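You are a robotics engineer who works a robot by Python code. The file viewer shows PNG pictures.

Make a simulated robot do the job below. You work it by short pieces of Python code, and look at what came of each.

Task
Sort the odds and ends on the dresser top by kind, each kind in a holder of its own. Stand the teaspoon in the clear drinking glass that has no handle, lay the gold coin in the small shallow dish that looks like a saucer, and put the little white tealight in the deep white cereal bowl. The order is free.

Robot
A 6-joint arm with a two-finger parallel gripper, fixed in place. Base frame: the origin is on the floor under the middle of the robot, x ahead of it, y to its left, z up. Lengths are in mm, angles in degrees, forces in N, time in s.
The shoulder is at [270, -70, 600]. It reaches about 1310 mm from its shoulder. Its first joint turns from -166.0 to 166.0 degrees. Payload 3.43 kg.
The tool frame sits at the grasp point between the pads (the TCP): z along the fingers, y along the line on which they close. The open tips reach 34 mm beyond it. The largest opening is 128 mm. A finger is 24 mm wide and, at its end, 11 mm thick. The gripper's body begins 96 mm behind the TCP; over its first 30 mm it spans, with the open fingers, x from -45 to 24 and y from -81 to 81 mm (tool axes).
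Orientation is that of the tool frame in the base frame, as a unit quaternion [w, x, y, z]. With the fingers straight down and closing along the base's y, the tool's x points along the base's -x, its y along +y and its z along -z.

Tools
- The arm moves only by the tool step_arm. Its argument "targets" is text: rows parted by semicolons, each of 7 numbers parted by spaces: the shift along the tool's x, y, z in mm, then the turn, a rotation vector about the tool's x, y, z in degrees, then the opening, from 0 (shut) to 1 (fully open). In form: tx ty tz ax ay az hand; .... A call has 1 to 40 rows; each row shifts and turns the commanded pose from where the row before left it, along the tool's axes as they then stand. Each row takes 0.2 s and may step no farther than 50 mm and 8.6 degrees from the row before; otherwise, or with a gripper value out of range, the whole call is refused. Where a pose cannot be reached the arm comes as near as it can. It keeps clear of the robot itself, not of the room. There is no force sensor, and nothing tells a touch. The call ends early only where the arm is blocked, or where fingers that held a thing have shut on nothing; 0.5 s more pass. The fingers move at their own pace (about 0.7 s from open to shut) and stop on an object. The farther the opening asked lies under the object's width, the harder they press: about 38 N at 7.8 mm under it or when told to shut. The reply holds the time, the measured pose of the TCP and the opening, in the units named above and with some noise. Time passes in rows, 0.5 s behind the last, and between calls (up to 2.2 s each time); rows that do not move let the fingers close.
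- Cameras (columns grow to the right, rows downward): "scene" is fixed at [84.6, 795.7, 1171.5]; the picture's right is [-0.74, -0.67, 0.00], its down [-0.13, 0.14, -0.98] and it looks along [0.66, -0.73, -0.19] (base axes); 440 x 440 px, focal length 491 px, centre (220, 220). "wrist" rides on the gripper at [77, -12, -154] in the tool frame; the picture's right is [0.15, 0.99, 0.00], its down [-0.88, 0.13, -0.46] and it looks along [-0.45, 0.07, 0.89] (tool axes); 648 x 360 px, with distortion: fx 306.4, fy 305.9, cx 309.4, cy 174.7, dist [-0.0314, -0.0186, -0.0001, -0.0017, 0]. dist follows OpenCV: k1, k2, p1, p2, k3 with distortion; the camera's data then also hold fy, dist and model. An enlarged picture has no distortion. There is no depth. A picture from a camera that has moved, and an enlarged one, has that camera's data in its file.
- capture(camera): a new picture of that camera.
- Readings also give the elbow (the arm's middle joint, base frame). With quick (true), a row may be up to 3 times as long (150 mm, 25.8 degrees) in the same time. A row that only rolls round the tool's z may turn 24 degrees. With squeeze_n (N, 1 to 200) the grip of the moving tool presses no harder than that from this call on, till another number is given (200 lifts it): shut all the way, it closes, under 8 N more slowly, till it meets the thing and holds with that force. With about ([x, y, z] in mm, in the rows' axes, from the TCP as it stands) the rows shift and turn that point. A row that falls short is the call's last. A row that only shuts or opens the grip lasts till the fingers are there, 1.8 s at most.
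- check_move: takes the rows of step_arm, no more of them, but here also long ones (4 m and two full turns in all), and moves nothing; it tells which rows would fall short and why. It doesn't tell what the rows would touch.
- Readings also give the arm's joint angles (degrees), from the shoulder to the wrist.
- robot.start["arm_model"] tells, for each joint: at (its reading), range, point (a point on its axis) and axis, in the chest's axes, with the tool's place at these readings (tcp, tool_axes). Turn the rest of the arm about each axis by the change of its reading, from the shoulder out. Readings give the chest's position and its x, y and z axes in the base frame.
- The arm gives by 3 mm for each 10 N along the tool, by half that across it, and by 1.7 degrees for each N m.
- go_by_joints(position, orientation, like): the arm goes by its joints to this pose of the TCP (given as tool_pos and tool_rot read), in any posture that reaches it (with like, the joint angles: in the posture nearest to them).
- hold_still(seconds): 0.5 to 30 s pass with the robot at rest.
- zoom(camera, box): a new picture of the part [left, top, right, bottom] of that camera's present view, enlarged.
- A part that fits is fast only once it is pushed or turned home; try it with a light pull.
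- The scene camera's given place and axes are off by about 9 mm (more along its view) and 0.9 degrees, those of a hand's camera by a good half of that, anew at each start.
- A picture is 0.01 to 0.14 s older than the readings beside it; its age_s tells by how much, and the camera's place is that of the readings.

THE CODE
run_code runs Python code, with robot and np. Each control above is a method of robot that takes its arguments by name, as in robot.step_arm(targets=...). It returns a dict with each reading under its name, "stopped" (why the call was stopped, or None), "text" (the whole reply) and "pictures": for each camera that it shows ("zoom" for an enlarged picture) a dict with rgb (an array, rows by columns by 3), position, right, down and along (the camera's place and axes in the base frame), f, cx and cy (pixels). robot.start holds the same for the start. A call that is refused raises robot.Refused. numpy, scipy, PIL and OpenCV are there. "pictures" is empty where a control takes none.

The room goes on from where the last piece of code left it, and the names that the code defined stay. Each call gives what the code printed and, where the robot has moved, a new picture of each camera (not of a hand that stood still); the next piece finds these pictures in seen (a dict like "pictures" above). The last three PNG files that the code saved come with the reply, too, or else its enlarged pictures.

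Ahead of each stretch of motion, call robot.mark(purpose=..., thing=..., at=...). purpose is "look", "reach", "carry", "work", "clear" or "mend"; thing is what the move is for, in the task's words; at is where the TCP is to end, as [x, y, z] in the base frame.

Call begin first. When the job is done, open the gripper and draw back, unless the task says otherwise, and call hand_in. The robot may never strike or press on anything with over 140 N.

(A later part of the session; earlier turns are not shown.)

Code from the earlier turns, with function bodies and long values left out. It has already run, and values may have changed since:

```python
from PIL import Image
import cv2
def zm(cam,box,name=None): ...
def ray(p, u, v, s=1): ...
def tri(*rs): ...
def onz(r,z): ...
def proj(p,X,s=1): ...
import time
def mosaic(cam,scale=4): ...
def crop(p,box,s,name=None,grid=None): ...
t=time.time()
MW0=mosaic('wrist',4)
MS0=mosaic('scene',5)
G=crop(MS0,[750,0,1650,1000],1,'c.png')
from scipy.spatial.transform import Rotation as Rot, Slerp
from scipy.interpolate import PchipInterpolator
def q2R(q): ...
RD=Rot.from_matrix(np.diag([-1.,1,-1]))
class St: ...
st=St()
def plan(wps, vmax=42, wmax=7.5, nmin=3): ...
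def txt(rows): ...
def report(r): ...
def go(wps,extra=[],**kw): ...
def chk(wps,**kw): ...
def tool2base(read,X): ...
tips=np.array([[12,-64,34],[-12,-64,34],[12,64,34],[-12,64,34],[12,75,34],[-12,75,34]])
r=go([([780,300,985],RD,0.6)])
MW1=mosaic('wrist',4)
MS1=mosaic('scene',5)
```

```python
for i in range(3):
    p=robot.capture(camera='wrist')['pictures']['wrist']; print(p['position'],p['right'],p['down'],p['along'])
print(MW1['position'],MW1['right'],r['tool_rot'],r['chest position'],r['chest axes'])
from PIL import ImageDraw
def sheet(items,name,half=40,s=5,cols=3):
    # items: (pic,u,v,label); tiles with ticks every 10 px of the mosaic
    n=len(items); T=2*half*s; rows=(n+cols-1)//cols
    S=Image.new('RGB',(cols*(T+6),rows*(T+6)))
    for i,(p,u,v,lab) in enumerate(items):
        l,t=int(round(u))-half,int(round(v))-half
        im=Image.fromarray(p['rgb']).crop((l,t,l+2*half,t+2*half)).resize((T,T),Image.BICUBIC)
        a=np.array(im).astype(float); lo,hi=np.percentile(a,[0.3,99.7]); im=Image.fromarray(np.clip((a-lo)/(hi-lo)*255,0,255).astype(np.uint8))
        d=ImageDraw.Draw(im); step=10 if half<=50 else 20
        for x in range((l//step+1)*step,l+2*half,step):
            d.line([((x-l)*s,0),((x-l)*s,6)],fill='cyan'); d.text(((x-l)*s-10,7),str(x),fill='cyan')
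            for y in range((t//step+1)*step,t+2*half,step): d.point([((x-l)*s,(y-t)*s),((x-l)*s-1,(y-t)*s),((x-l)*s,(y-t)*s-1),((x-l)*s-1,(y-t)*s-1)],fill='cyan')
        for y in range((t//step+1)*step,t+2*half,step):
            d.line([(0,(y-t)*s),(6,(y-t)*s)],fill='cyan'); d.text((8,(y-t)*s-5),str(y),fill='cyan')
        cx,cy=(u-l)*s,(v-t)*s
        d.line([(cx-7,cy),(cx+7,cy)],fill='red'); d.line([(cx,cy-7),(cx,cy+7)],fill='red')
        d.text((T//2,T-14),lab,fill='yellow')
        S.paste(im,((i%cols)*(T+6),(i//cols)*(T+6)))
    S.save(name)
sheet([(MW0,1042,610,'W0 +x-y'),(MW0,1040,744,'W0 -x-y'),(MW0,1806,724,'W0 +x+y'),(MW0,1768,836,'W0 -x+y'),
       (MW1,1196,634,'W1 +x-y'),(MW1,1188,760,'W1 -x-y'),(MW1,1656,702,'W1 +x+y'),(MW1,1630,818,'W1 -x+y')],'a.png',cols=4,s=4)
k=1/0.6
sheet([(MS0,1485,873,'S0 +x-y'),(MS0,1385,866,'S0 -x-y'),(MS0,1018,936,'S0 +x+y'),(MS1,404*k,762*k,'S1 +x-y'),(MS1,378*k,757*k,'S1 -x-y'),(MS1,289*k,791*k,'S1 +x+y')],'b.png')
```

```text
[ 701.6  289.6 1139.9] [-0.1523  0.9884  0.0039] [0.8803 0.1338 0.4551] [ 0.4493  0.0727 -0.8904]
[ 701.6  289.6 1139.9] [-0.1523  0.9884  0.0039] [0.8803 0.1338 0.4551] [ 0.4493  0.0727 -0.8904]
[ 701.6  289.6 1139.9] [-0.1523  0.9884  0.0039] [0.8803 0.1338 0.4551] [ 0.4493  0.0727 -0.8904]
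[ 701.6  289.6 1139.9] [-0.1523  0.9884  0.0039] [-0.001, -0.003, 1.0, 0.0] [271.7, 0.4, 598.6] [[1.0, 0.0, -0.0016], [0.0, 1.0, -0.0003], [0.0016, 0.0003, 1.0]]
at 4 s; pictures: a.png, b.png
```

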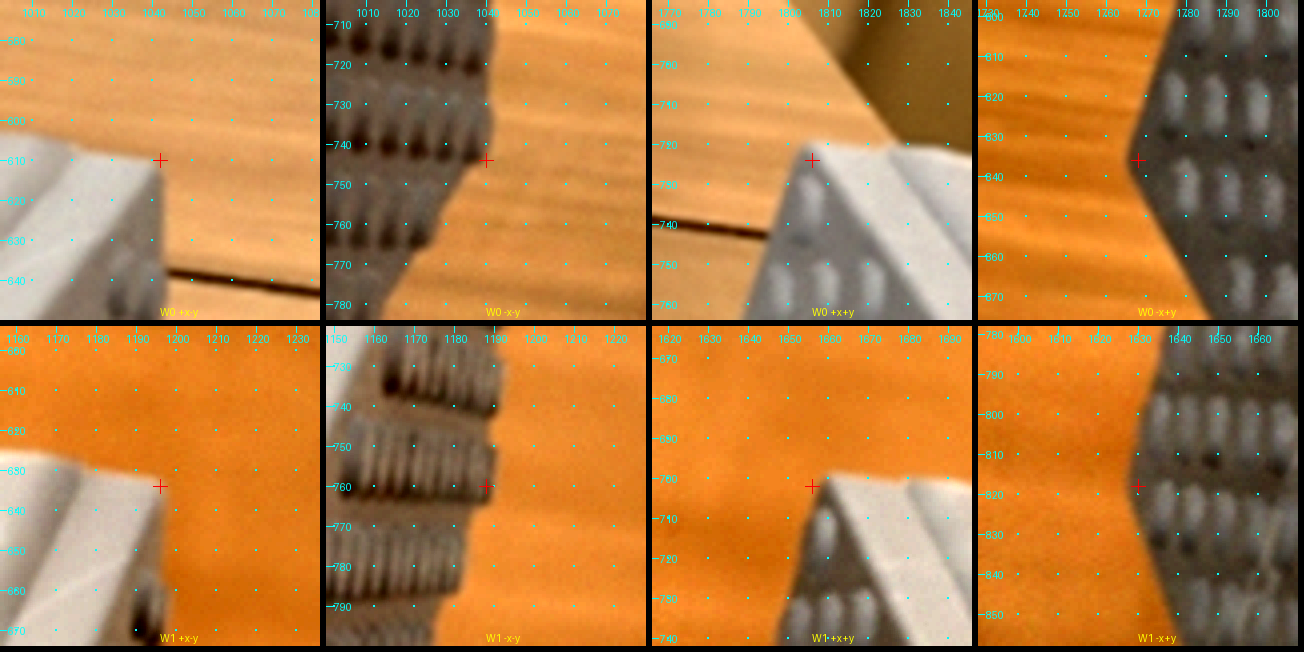

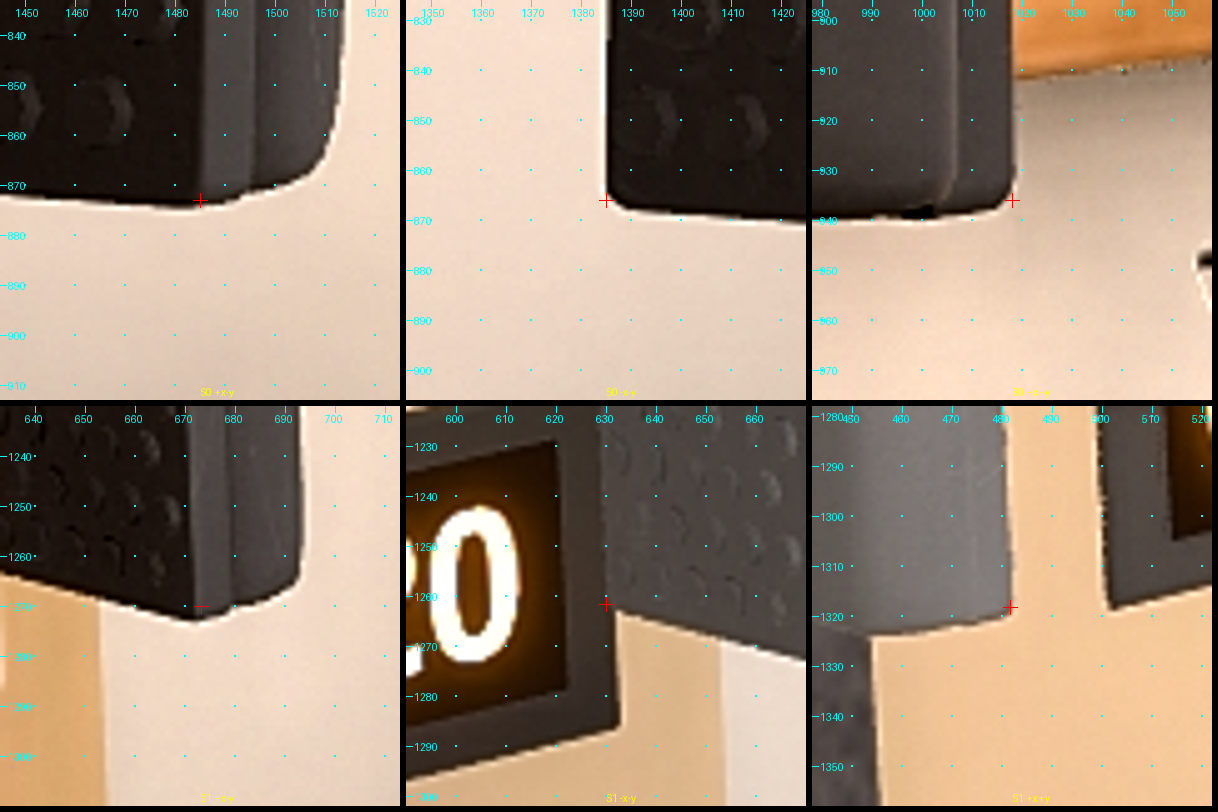

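```python
k=1/0.6
sheet([(MW0,1344,1108,'W0 watch'),(MW1,2046,460,'W1 watch'),(MS0,116*k,1141*k,'S watch'),
       (MW0,1300,1106,'W0 crown'),(MW1,1958,457,'W1 crown'),(MS0,158*k,1127*k,'S crown'),
       (MW0,1341,930,'W0 buckle'),(MW1,1546,874,'W1 coin'),(MS0,152.5*k,1002*k,'S coin')],'a.png')
sheet([(MW1,1368,630,'W1 tea'),(MS0,324*k,980*k,'S tea'),(MS0,272*k,1226*k,'S buckle'),(MW1,1966,730,'W1 holes'),(MS0,60,1112*k,'S holes'),(MW0,482,746,'gap')],'b.png',half=80,s=3)
sheet([(MW1,1176,965,'W1 grille -y'),(MW1,1584,1014,'W1 grille +y'),(MS0,278*k,899*k,'S grille -y'),(MS0,94*k,954*k,'S grille +y'),(MS0,863*k,995*k,'gap'),(MW0,482,746,'gap')],'c.png')
```

```text
at 4 s; pictures: a.png, b.png, c.png
```

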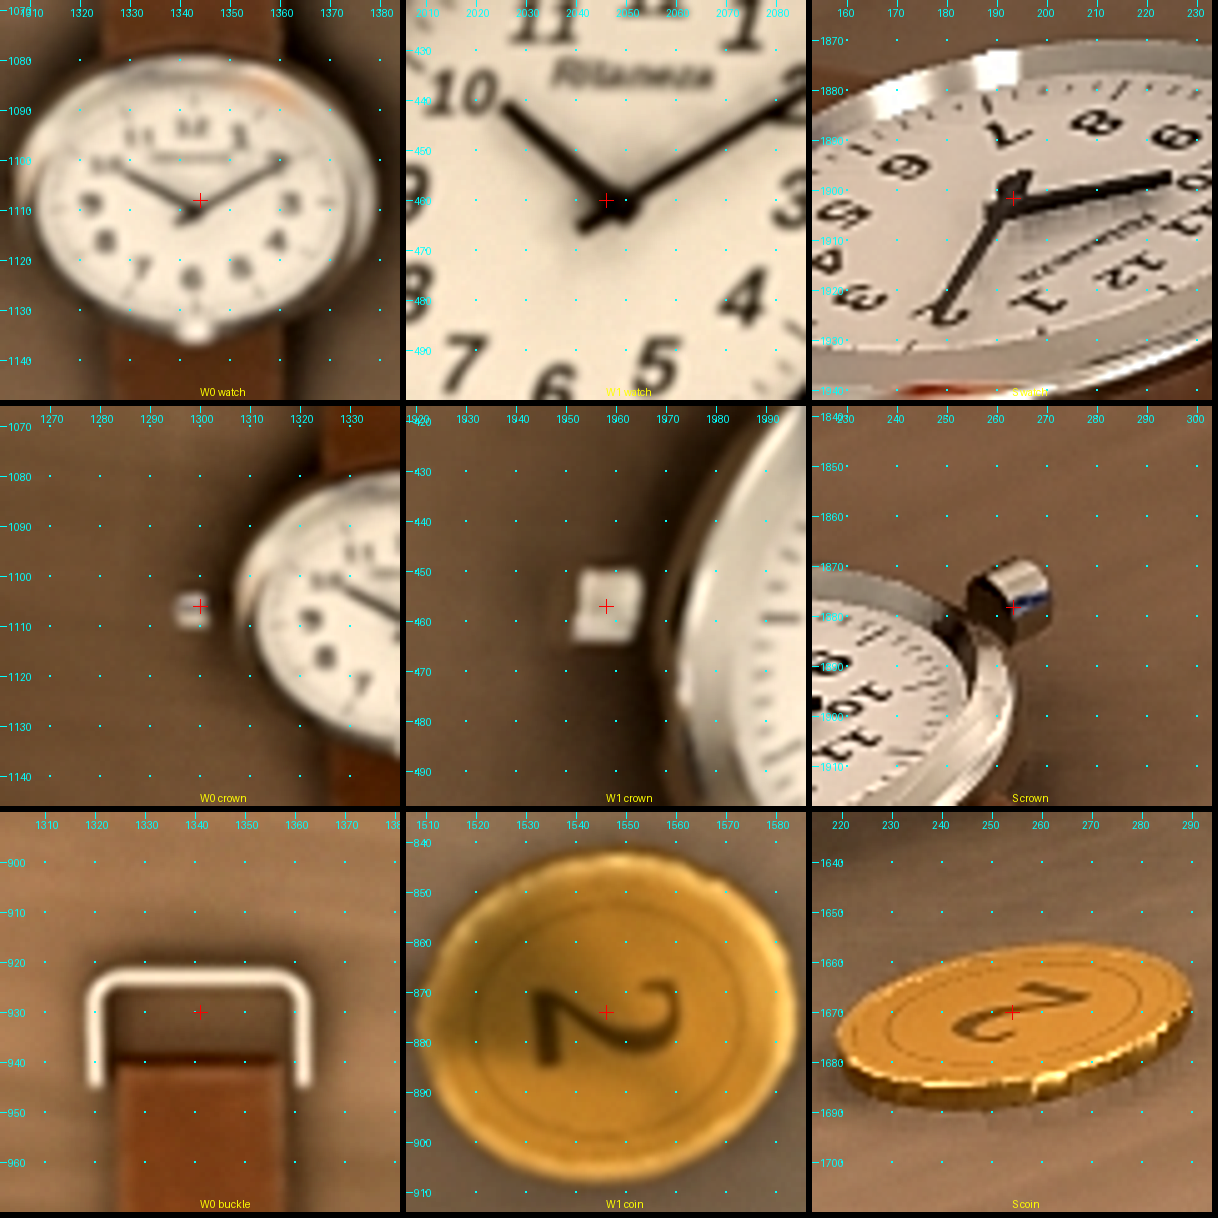

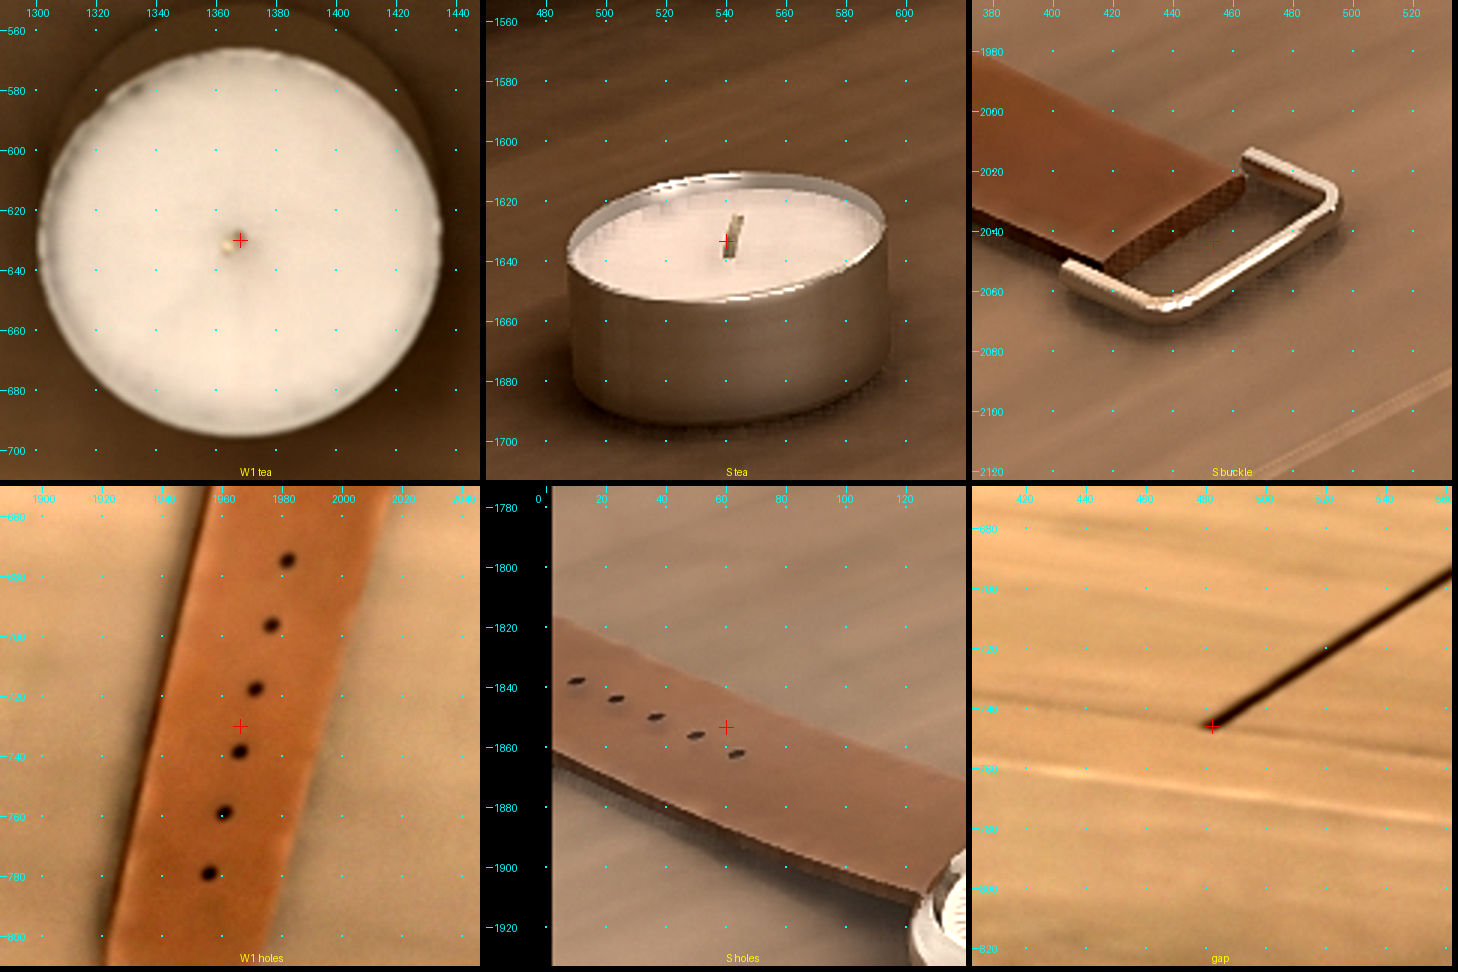

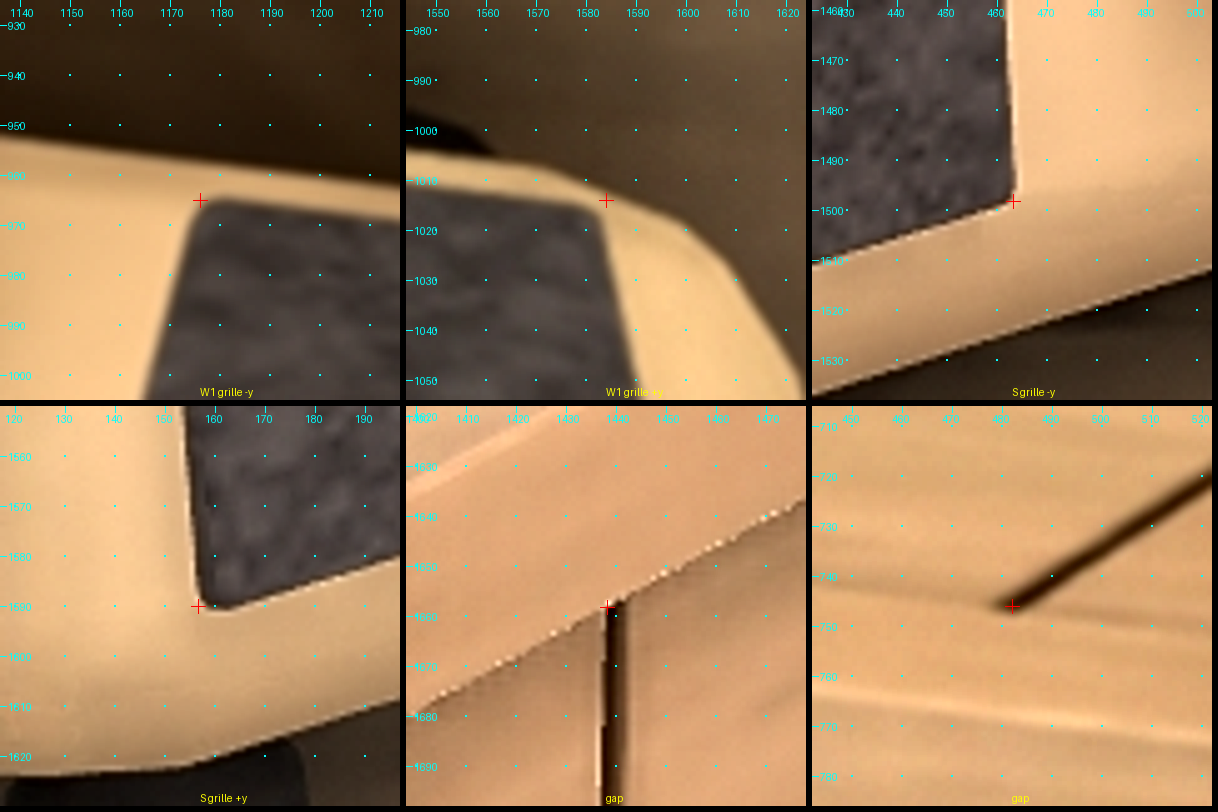

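```python
from scipy.optimize import least_squares
stops={0:MW0,1:MW1}
def camR(p): return Rot.from_matrix(np.stack([p['right'],p['down'],p['along']],1))
obs={ 'watch':{0:(1342.4,1110.3),1:(2048.5,461.3),'S':(192,1902.5)},
 'crown':{0:(1298.5,1106),1:(1958,457),'S':(262.5,1876)},
 'buckA':{0:(1320,944.5),'S':(464.5,2015.5)},'buckB':{0:(1361.5,944.5),'S':(404.5,2052.5)},
 'coin':{1:(1546.3,875.3),'S':(254.3,1670.3)},
 'tea':{1:(1368,631),'S':(540.3,1632)},
 'hole1':{1:(1982,674.7),'S':(63.7,1862)},'hole5':{1:(1960.7,758.7),'S':(10.3,1837.7)},
 'grA':{1:(1175.7,964),'S':(463.7,1499)},'grB':{1:(1582.3,1015.3),'S':(157.5,1591.5)},
 'gap':{0:(481,746),'S':(1439.7,1657.3)},
}
# finger corners: (stop,cam,sx,sy,u,v)
fobs=[(0,'W',1,-1,1042.5,610),(0,'W',-1,-1,1040.5,743),(0,'W',1,1,1804,719),(0,'W',-1,1,1765,836),
      (1,'W',1,-1,1197.5,632),(1,'W',1,1,1658.5,698),(1,'W',-1,1,1626.5,818),
      (0,'S',1,-1,1485,875),(0,'S',-1,-1,1385,867.5),(0,'S',1,1,1018.5,938),(1,'S',1,-1,672,1273.5),(1,'S',-1,-1,630,1262.5),(1,'S',1,1,482,1320)]
cal={}
def mount():
    Rs=Rot.concatenate([q2R(p['read']['tool_rot']).inv()*camR(p) for p in stops.values()]); Rm=Rs.mean()
    tm=np.mean([(camR(p)*Rm.inv()).inv().apply(p['position']-np.array(p['read']['tool_pos'])) for p in stops.values()],0)
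    return Rm,tm
def BA(verbose=True,sp=0.35,sr=0.08):
    Rm,tm=mount(); ks=list(stops); names=list(obs)
    X0=[tri(*[ray(MS0 if k=='S' else stops[k],*uv) for k,uv in obs[n].items()])[0] for n in names]
    x0=np.r_[np.zeros(15+6*len(ks)),np.ravel(X0)]
    def unpack(x):
        Rw=Rm*Rot.from_rotvec(np.radians(x[0:3])); tw=tm+x[3:6]
        cams={'S':(camR(MS0)*Rot.from_rotvec(np.radians(x[6:9])),MS0['position']+x[9:12])}; tools={}
        for i,k in enumerate(ks):
            d=x[15+6*i:21+6*i]; p=stops[k]
            Rt=Rot.from_rotvec(np.radians(d[:3]))*camR(p)*Rm.inv(); pt=np.array(p['read']['tool_pos'])+d[3:]
            tools[k]=(Rt,pt); cams[k]=(Rt*Rw,pt+Rt.apply(tw))
        return Rw,tw,cams,tools,x[15+6*len(ks):].reshape(-1,3)
    def pr(cams,k,X):
        p=MS0 if k=='S' else stops[k]; R,t=cams[k]; c=R.inv().apply(X-t); return c[:2]/c[2]*p['f']+[p['cx'],p['cy']]
    def res(x,lab=False):
        Rw,tw,cams,tools,X=unpack(x); r=[];L=[]
        for n,Xi in zip(names,X):
            for k,uv in obs[n].items(): r.append((pr(cams,k,Xi)-uv)/0.8);L.append((n,k))
        for k,c,sx,sy,u,v in fobs:
            Rt,pt=tools[k]; Xi=pt+Rt.apply([sx*(12+x[12]),sy*(stops[k]['read']['opening']/2+x[13]),34+x[14]])
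            r.append((pr(cams,k if c=='W' else 'S',Xi)-(u,v))/1.2);L.append((k,c,sx,sy))
        if lab: return list(zip(L,r))
        pri=np.r_[[.5]*3,[5]*3,[.9]*3,[10]*3,.7,.5,.4,([sr]*3+[sp]*3)*len(ks)]
        return np.r_[np.ravel(r),x[:len(pri)]/pri]
    s=least_squares(res,x0,loss='soft_l1',f_scale=2); x=s.x
    sd=np.sqrt(np.diag(np.linalg.inv(s.jac.T@s.jac)))
    Rw,tw,cams,tools,X=unpack(x); cal.update(Rw=Rw,tw=tw,cams=cams,tools=tools,X=dict(zip(names,X)),Rm=Rm,tm=tm,x=x)
    if verbose:
        print('cost',s.cost,'wrist',x[:6].round(2),'scene',x[6:12].round(2),'finger',x[12:15].round(2))
        for i,k in enumerate(ks): print(k,x[15+6*i:21+6*i].round(2))
        for n,Xi,e in zip(names,X,sd[15+6*len(ks):].reshape(-1,3)): print(n,Xi.round(1),e.round(2))
        for l,r in res(x,True):
            if np.abs(r).max()>1.5: print('res',l,r.round(1))
def fix(p,k=None):
    # picture with the calibrated camera pose
    q=dict(p)
    if k is not None: R,t=cal['cams'][k]
    else:
        Rt=camR(p)*cal['Rm'].inv(); R=Rt*cal['Rw']; t=p['position']+Rt.apply(cal['tw']-cal['tm'])
    M=R.as_matrix(); q.update(position=t,right=M[:,0],down=M[:,1],along=M[:,2]); return q
BA()
```

```text
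cost 17.170095650182915 wrist [-0.3   0.27 -0.17  7.84 -5.75 -5.4 ] scene [  0.06  -0.09   0.44   8.89 -12.45   2.94] finger [-0.2   0.92  0.04]
0 [ 0.09  0.01  0.04  0.09  0.23 -0.02]
1 [-0.05 -0.02  0.06 -0.1  -0.22  0.02]
watch [736.  471.6 809.7] [0.84 0.75 0.78]
crown [738.9 447.8 807.4] [0.82 0.73 0.77]
buckA [635.7 446.1 802. ] [0.99 0.85 0.9 ]
buckB [632.5 466.9 802. ] [0.99 0.84 0.91]
coin [889.  366.6 802.3] [0.91 0.7  0.88]
tea [810.2 296.3 816.5] [0.71 0.61 0.78]
hole1 [799.6 480.4 803.7] [0.86 0.76 0.85]
hole5 [827.3 484.3 803.7] [0.89 0.76 0.88]
grA [923.9 252.5 828.1] [1.03 0.76 0.93]
grB [924.  383.2 828.3] [0.96 0.69 0.91]
gap [596.3  32.5 780.8] [1.8  2.26 1.51]
res (0, 'W', -1, -1) [-0.6 -3.1]
at 4 s; pictures: none, as the robot has not moved
```

```python
fobs=[f for f in fobs if f[:4]!=(0,'W',-1,-1)]
def sync():
    # take the measured pose as the present one
    st.p=np.array(st.last['tool_pos'],float); st.R=camR(robot.capture(camera='wrist')['pictures']['wrist'])*cal['Rm'].inv()
sync()
robot.mark(purpose='reach',thing='little white tealight',at=[810,296,837])
r=go([([810,296,885],RD,0.52)])
MW2=mosaic('wrist',4); MW2['read']=r
MS2=mosaic('scene',5); MS2['read']=r
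stops[2]=MW2
crop(MW2,[0,0,2912,1640],0.5,'a.png')
def predsheet(MW,MS,names,name,**kw):
    it=[]
    for n in names:
        u,v=proj(fix(MW),cal['X'][n])[0]; it.append((MW,u,v,n)); print(n,round(u,1),round(v,1))
    o=MW['read']['opening']/2+cal['x'][13]; Rt=camR(MW)*cal['Rm'].inv()
    for sx,sy in [(1,-1),(-1,-1),(1,1)]:
        X=np.array(MW['read']['tool_pos'])+Rt.apply([sx*(12+cal['x'][12]),sy*o,34+cal['x'][14]])
        u,v=proj(fix(MS,'S'),X)[0]; it.append((MS,u,v,'S %d %d'%(sx,sy))); print('S',sx,sy,round(u,1),round(v,1))
    for sx,sy in [(1,-1),(1,1),(-1,1)]:
        X=np.array(MW['read']['tool_pos'])+Rt.apply([sx*(12+cal['x'][12]),sy*o,34+cal['x'][14]])
        u,v=proj(fix(MW),X)[0]; it.append((MW,u,v,'W %d %d'%(sx,sy))); print('W',sx,sy,round(u,1),round(v,1))
    sheet(it,name,**kw)
predsheet(MW2,MS2,['watch','crown','hole1','hole5','coin','tea'],'b.png',cols=4,half=45,s=4)
```

```text
t 5.5 stopped None pos [810.7, 294.9, 885.6] err [ 0.7 -1.1  0.6] roterr [-0.34 -0.    0.11] open 67.2 q [-34.1, 11.9, 0.0, 84.7, -0.2, 83.4, 34.1]
watch 2426.2 404.6
crown 2289.5 398.3
hole1 2284.2 712.7
hole5 2241.6 828.0
coin 1657.5 982.3
tea 1423.0 655.9
S 1 -1 635.5 1520.6
S -1 -1 596.7 1506.1
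S 1 1 475.9 1575.3
W 1 -1 1221.8 636.1
W 1 1 1629.2 694.5
W -1 1 1597.6 815.9
at 6 s; pictures: scene, wrist, a.png, b.png
```

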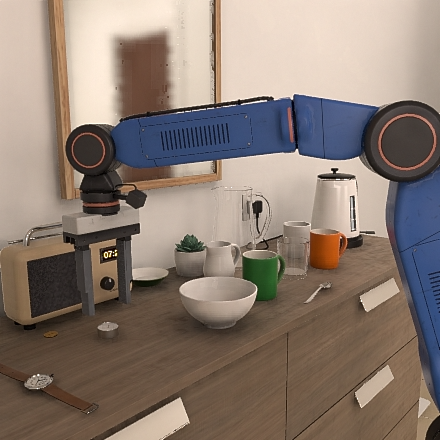

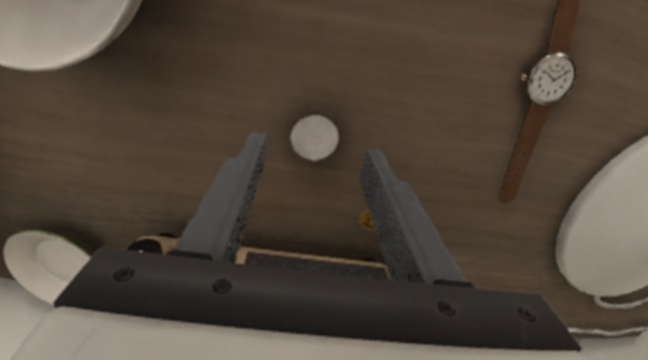

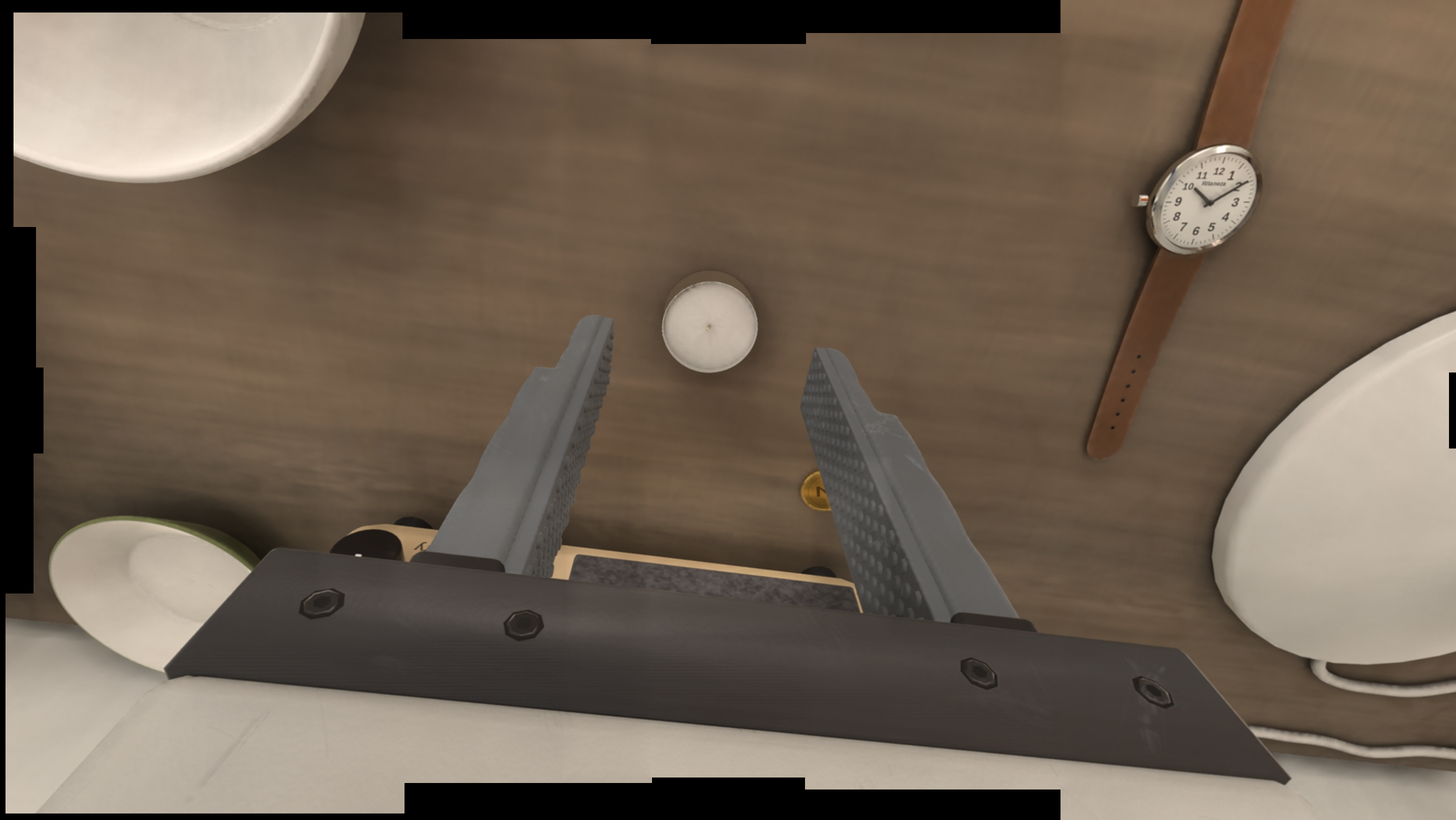

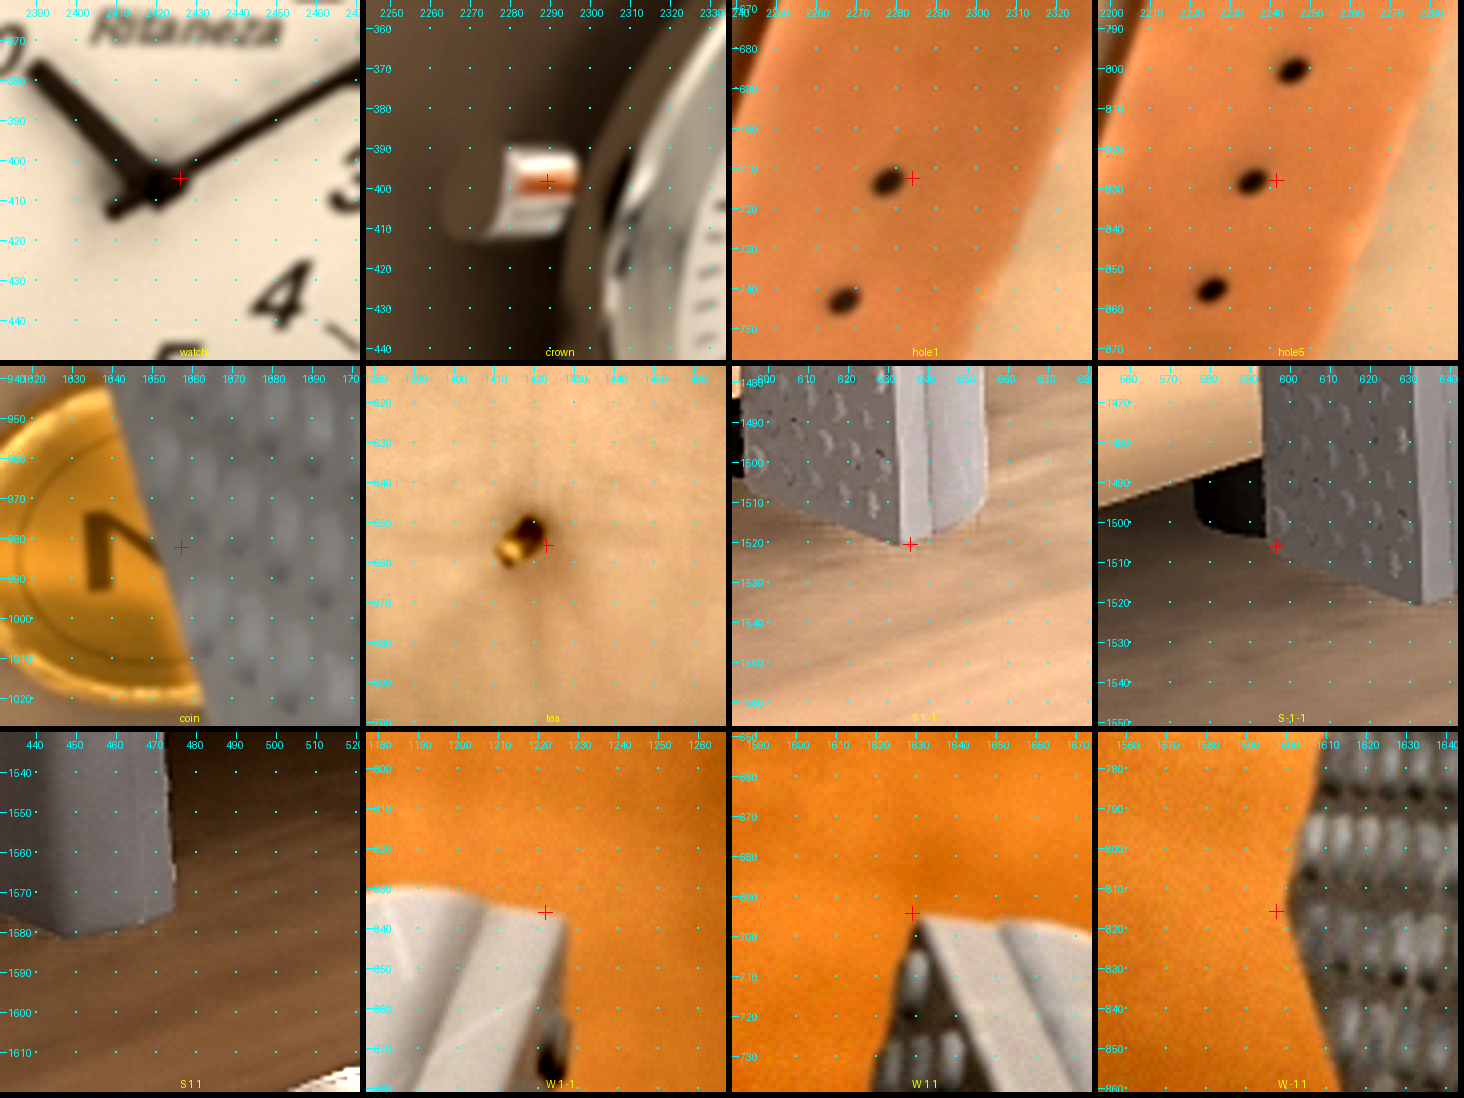

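```python
obs['watch'][2]=(2419.5,406.5); obs['hole1'][2]=(2277.8,713.5); obs['hole5'][2]=(2235.6,828.3); obs['tea'][2]=(1419.5,654)
fobs+=[(2,'S',1,-1,633,1521.5),(2,'S',-1,-1,594.3,1506),(2,'S',1,1,475,1575.5),(2,'W',1,-1,1227,637),(2,'W',1,1,1630,694),(2,'W',-1,1,1599.5,815.5)]
BA(sp=0.5,sr=0.12)
SF=fix(MS0,'S'); WF={k:fix(p,k) for k,p in stops.items()}
def fitcircle(views,x0):
    # horizontal circle from rim pixels in several views
    def res(x):
        r=[]
        for p,pts in views:
            for u,v in pts:
                th=np.linspace(0,2*np.pi,1440); c=np.stack([x[0]+x[3]*np.cos(th),x[1]+x[3]*np.sin(th),x[2]+0*th],1)
                uv=proj(p,c); i=np.argmin(np.hypot(*(uv-[u,v]).T)); t=uv[(i+1)%1439]-uv[(i-1)%1439]; t/=np.linalg.norm(t); d=np.array([u,v])-uv[i]
                r.append(t[0]*d[1]-t[1]*d[0])
        return r
    s=least_squares(res,x0,diff_step=1e-4); return s.x.round(1),np.round(s.fun,1)
k=1/0.6
bowl=fitcircle([(SF,np.array([(538,868),(771,868),(655,830),(600,836),(720,837)])*k),(WF[1],np.array([(473,70),(320,220),(200,176),(120,96),(430,165)])*2),(WF[2],np.array([(140,182),(30,161),(250,152)])*2)],[700,120,868,75]); print('bowl',bowl)
sauc=fitcircle([(SF,np.array([(506,817),(450,802),(410,805),(440,842),(480,835)])*k),(WF[1],np.array([(196,500),(250,454),(330,481),(368,528),(225,555)])*2),(WF[2],np.array([(49,567),(125,516),(100,642),(160,670)])*2)],[980,60,820,50]); print('saucer',sauc)
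print('bowl inner floor',[onz(ray(WF[1],u*2,v*2),808) for u,v in [(272,20),(370,116),(422,60),(310,85)]])
def onx(r,x):
    o,d=r; return (o+d*(x-o[0])/d[0]).round(1)
print('grille top',onx(ray(SF,81*k,785*k),924),onx(ray(SF,269*k,744*k),924))
print('radio top',onx(ray(SF,50*k,760*k),935),onx(ray(SF,380*k,697*k),935), 'side',onx(ray(SF,392*k,760*k),930))
print('handle',onx(ray(SF,300*k,648*k),960),onx(ray(SF,318*k,692*k),960),onx(ray(SF,78*k,738*k),960))
print('wall',onz(ray(WF[1],200*2,550*2),800),onz(ray(WF[1],1270*2,669*2),800),onz(ray(SF,515*k,803*k),800))
print('mirror',onx(ray(SF,196*k,599*k),1010),onx(ray(SF,665*k,541*k),1010))
```

```text
cost 14.671449431314528 wrist [-0.29 -0.01 -0.29  7.8  -4.77 -5.35] scene [  0.07  -0.1    0.31   9.9  -13.77   2.58] finger [-0.31  0.75  0.03]
0 [ 0.07  0.04  0.09  0.19  0.36 -0.  ]
1 [-0.05 -0.05  0.01 -0.25 -0.63 -0.03]
2 [ 0.01 -0.03  0.06  0.04  0.23  0.03]
watch [736.5 470.2 809. ] [0.67 0.64 0.72]
crown [739.4 446.5 806.8] [0.65 0.62 0.71]
buckA [636.1 444.7 801.7] [0.9  0.77 0.86]
buckB [632.9 465.5 801.6] [0.89 0.76 0.87]
coin [889.5 365.4 801.6] [0.77 0.6  0.8 ]
tea [810.4 295.2 816.2] [0.54 0.49 0.7 ]
hole1 [800.2 479.  802.8] [0.67 0.64 0.77]
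hole5 [827.7 482.9 802.9] [0.69 0.65 0.8 ]
grA [924.6 251.3 827.6] [0.92 0.68 0.86]
grB [924.4 382.1 827.6] [0.82 0.61 0.84]
gap [598.5  29.  780.1] [1.84 2.29 1.48]
bowl (array([699.3, 119.1, 867.9,  74.8]), array([ -1.7,  -2.1,   0.5,  -1.6,  -1.1,   9.6,  -0.6,  -1.6,  -2.6,
       -12.8,   3.4,   5. ,  -0.9]))
saucer (array([993. ,  54.6, 823.2,  54.4]), array([-1.2, -0.2,  0.7,  0.6, -1.1, -1. ,  1. , -3.6,  2.1,  1.2,  0.9,
        0.8, -0. , -1.8]))
bowl inner floor [array([699.5,  83.4, 808. ]), array([734.3, 125.3, 808. ]), array([705.2, 152.1, 808. ]), array([724.7,  97.5, 808. ])]
grille top [924.  382.3 935.9] [924.  251.7 936.2]
radio top [935.  394.7 951.9] [935.  151.5 949.9] side [930.  147.  903.3]
handle [960.  199.5 989.4] [960.  186.5 955.8] [960.  364.4 955.7]
wall [1048.8  -25.5  800. ] [1043.2  816.2  800. ] [1043.7  -73.4  800. ]
mirror [1010.   248.  1024.8] [1010.  -238.9 1023.5]
at 6 s; pictures: none, as the robot has not moved
```

```python
robot.mark(purpose='reach',thing='little white tealight',at=[810,295.5,839])
r=go([([810,295.8,838.5],RD,0.45)],vmax=25,extra=[[0,0,0,0,0,0,0.45],[0,0,0,0,0,0,0]],squeeze_n=12)
def zoomat(cam,X,half,name=None,s=2):
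    p=robot.capture(camera=cam)['pictures'][cam]; pf=fix(p,'S') if cam=='scene' else fix(p)
    u,v=proj(pf,np.array(X,float))[0]; h,w=p['rgb'].shape[:2]; hx=half*w/h
    u=np.clip(u,hx,w-hx); v=np.clip(v,half,h-half)
    z=robot.zoom(camera=cam,box=[u-hx,v-half,u+hx,v+half])['pictures']['zoom']
    z=fix(z,'S') if cam=='scene' else fix(z)
    return crop(z,[0,0,z['rgb'].shape[1],z['rgb'].shape[0]],s,name)
a=zoomat('scene',[810,295,815],37,'a.png'); b=zoomat('wrist',[810,295,815],60,'b.png')
c=crop(MS0,[950,0,1450,250],2.6,'c.png')
```

```text
t 10.5 stopped None pos [811.3, 292.7, 838.4] err [ 1.3 -3.1 -0.1] roterr [-0.11  0.   -0.34] open 0.2 q [-34.0, 12.1, 0.0, 89.9, -0.2, 78.0, 34.4]
at 10 s; pictures: scene, wrist, a.png, b.png, c.png
```

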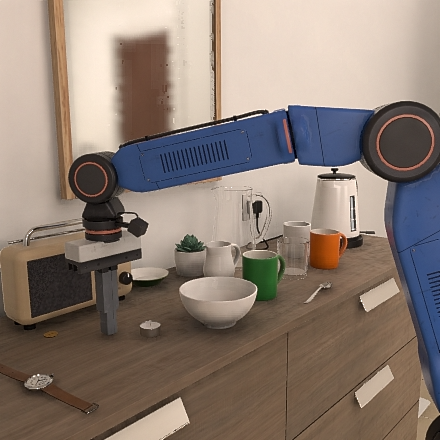

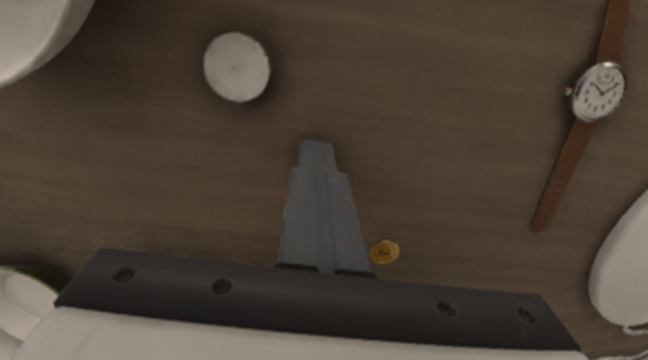

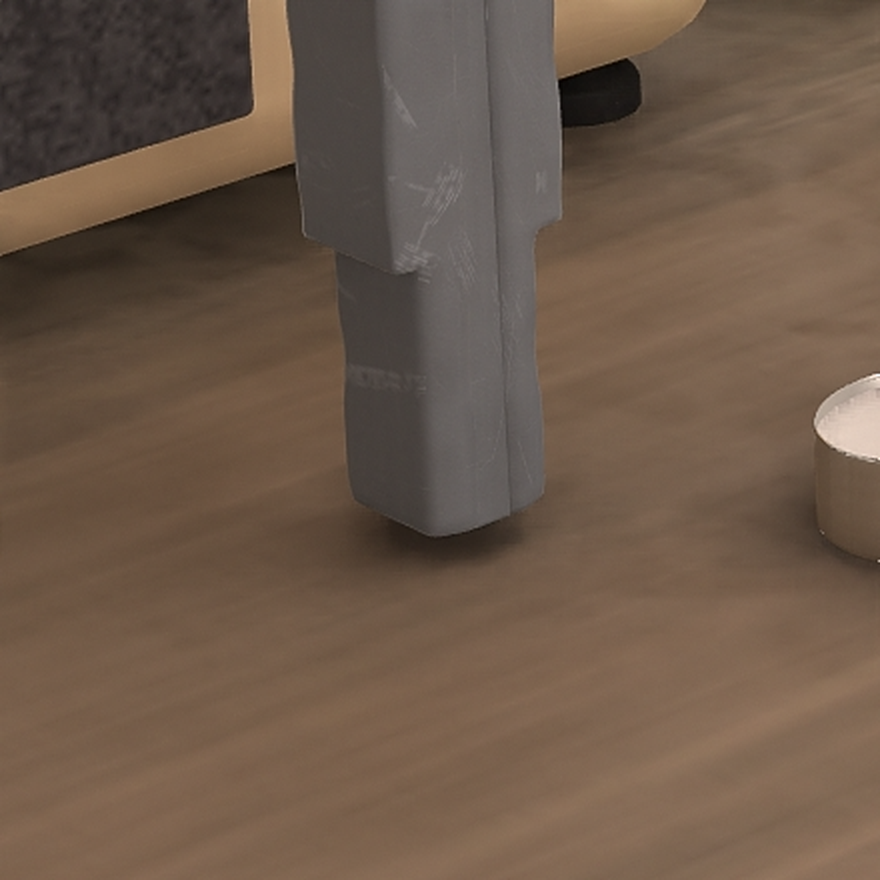

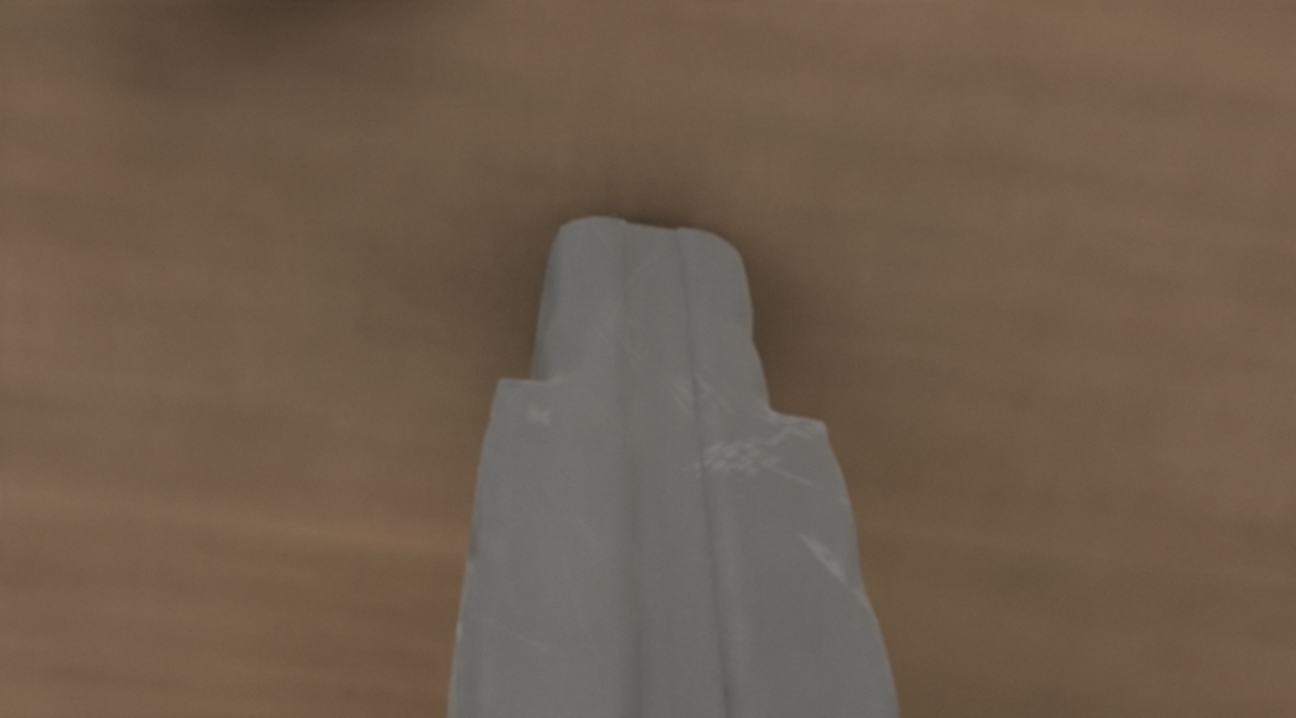

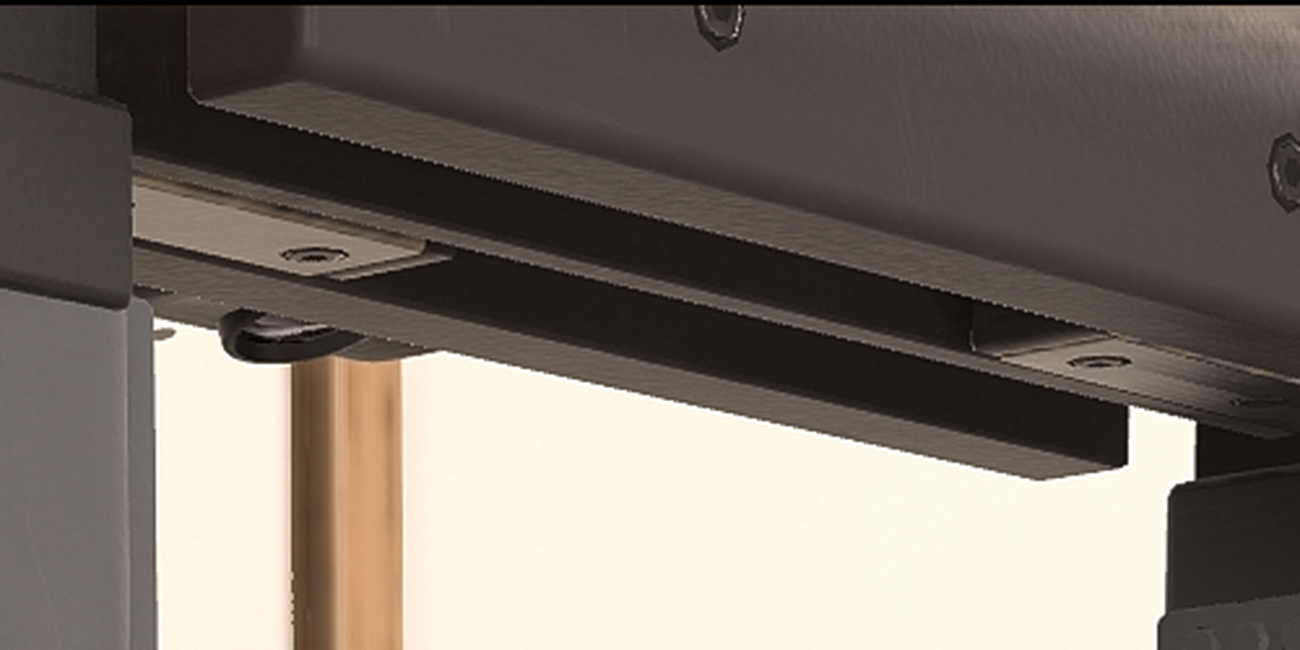

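```python
print(r['text'])
MW3=mosaic('wrist',4); MW3['read']=r
MS3=mosaic('scene',5); MS3['read']=r
stops[3]=MW3
crop(MW3,[0,0,2912,1640],0.5,'a.png')
cal['X']['tea2']=onz(ray(fix(seen['wrist']),237,67),816.2); print(cal['X']['tea2'])
predsheet(MW3,MS3,['watch','hole1','hole5','coin','tea2'],'b.png',cols=4,half=45,s=4)
u,v=proj(SF,cal['X']['tea2'])[0]; uw,vw=proj(fix(MW3),cal['X']['tea2'])[0]; uc,vc=proj(fix(MW3),cal['X']['coin'])[0]
sheet([(MS3,u,v+20,'tea2'),(MW3,uw,vw,'tea2'),(MW3,uc,vc,'coin'),(MS3,540,1640,'tip')],'c.png',half=150,s=2,cols=2)
```

```text
clock: 10.5
tool_pos: [811.3, 292.7, 838.4]
tool_rot: [0.0, 0.003, 1.0, -0.001]
opening: 0.2
joint angles: [-34.0, 12.1, 0.0, 89.9, -0.2, 78.0, 34.4]
elbow: [405.1, 20.2, 1149.7]
joints allow a turn about the tool's z of: [130.0, -200.0]
chest position: [271.7, 0.4, 598.5]
chest axes: [[1.0, 0.0, -0.0017], [0.0, 1.0, -0.0003], [0.0017, 0.0003, 1.0]]
[755.7 240.2 816.2]
watch 2647.5 462.1
hole1 2445.6 816.8
hole5 2387.6 946.0
coin 1700.7 1115.7
tea2 1107.1 364.8
S 1 -1 568.0 1667.8
S -1 -1 530.3 1650.3
S 1 1 564.2 1669.3
W 1 -1 1417.9 671.7
W 1 1 1427.8 673.2
W -1 1 1406.5 794.6
at 10 s; pictures: a.png, b.png, c.png
```

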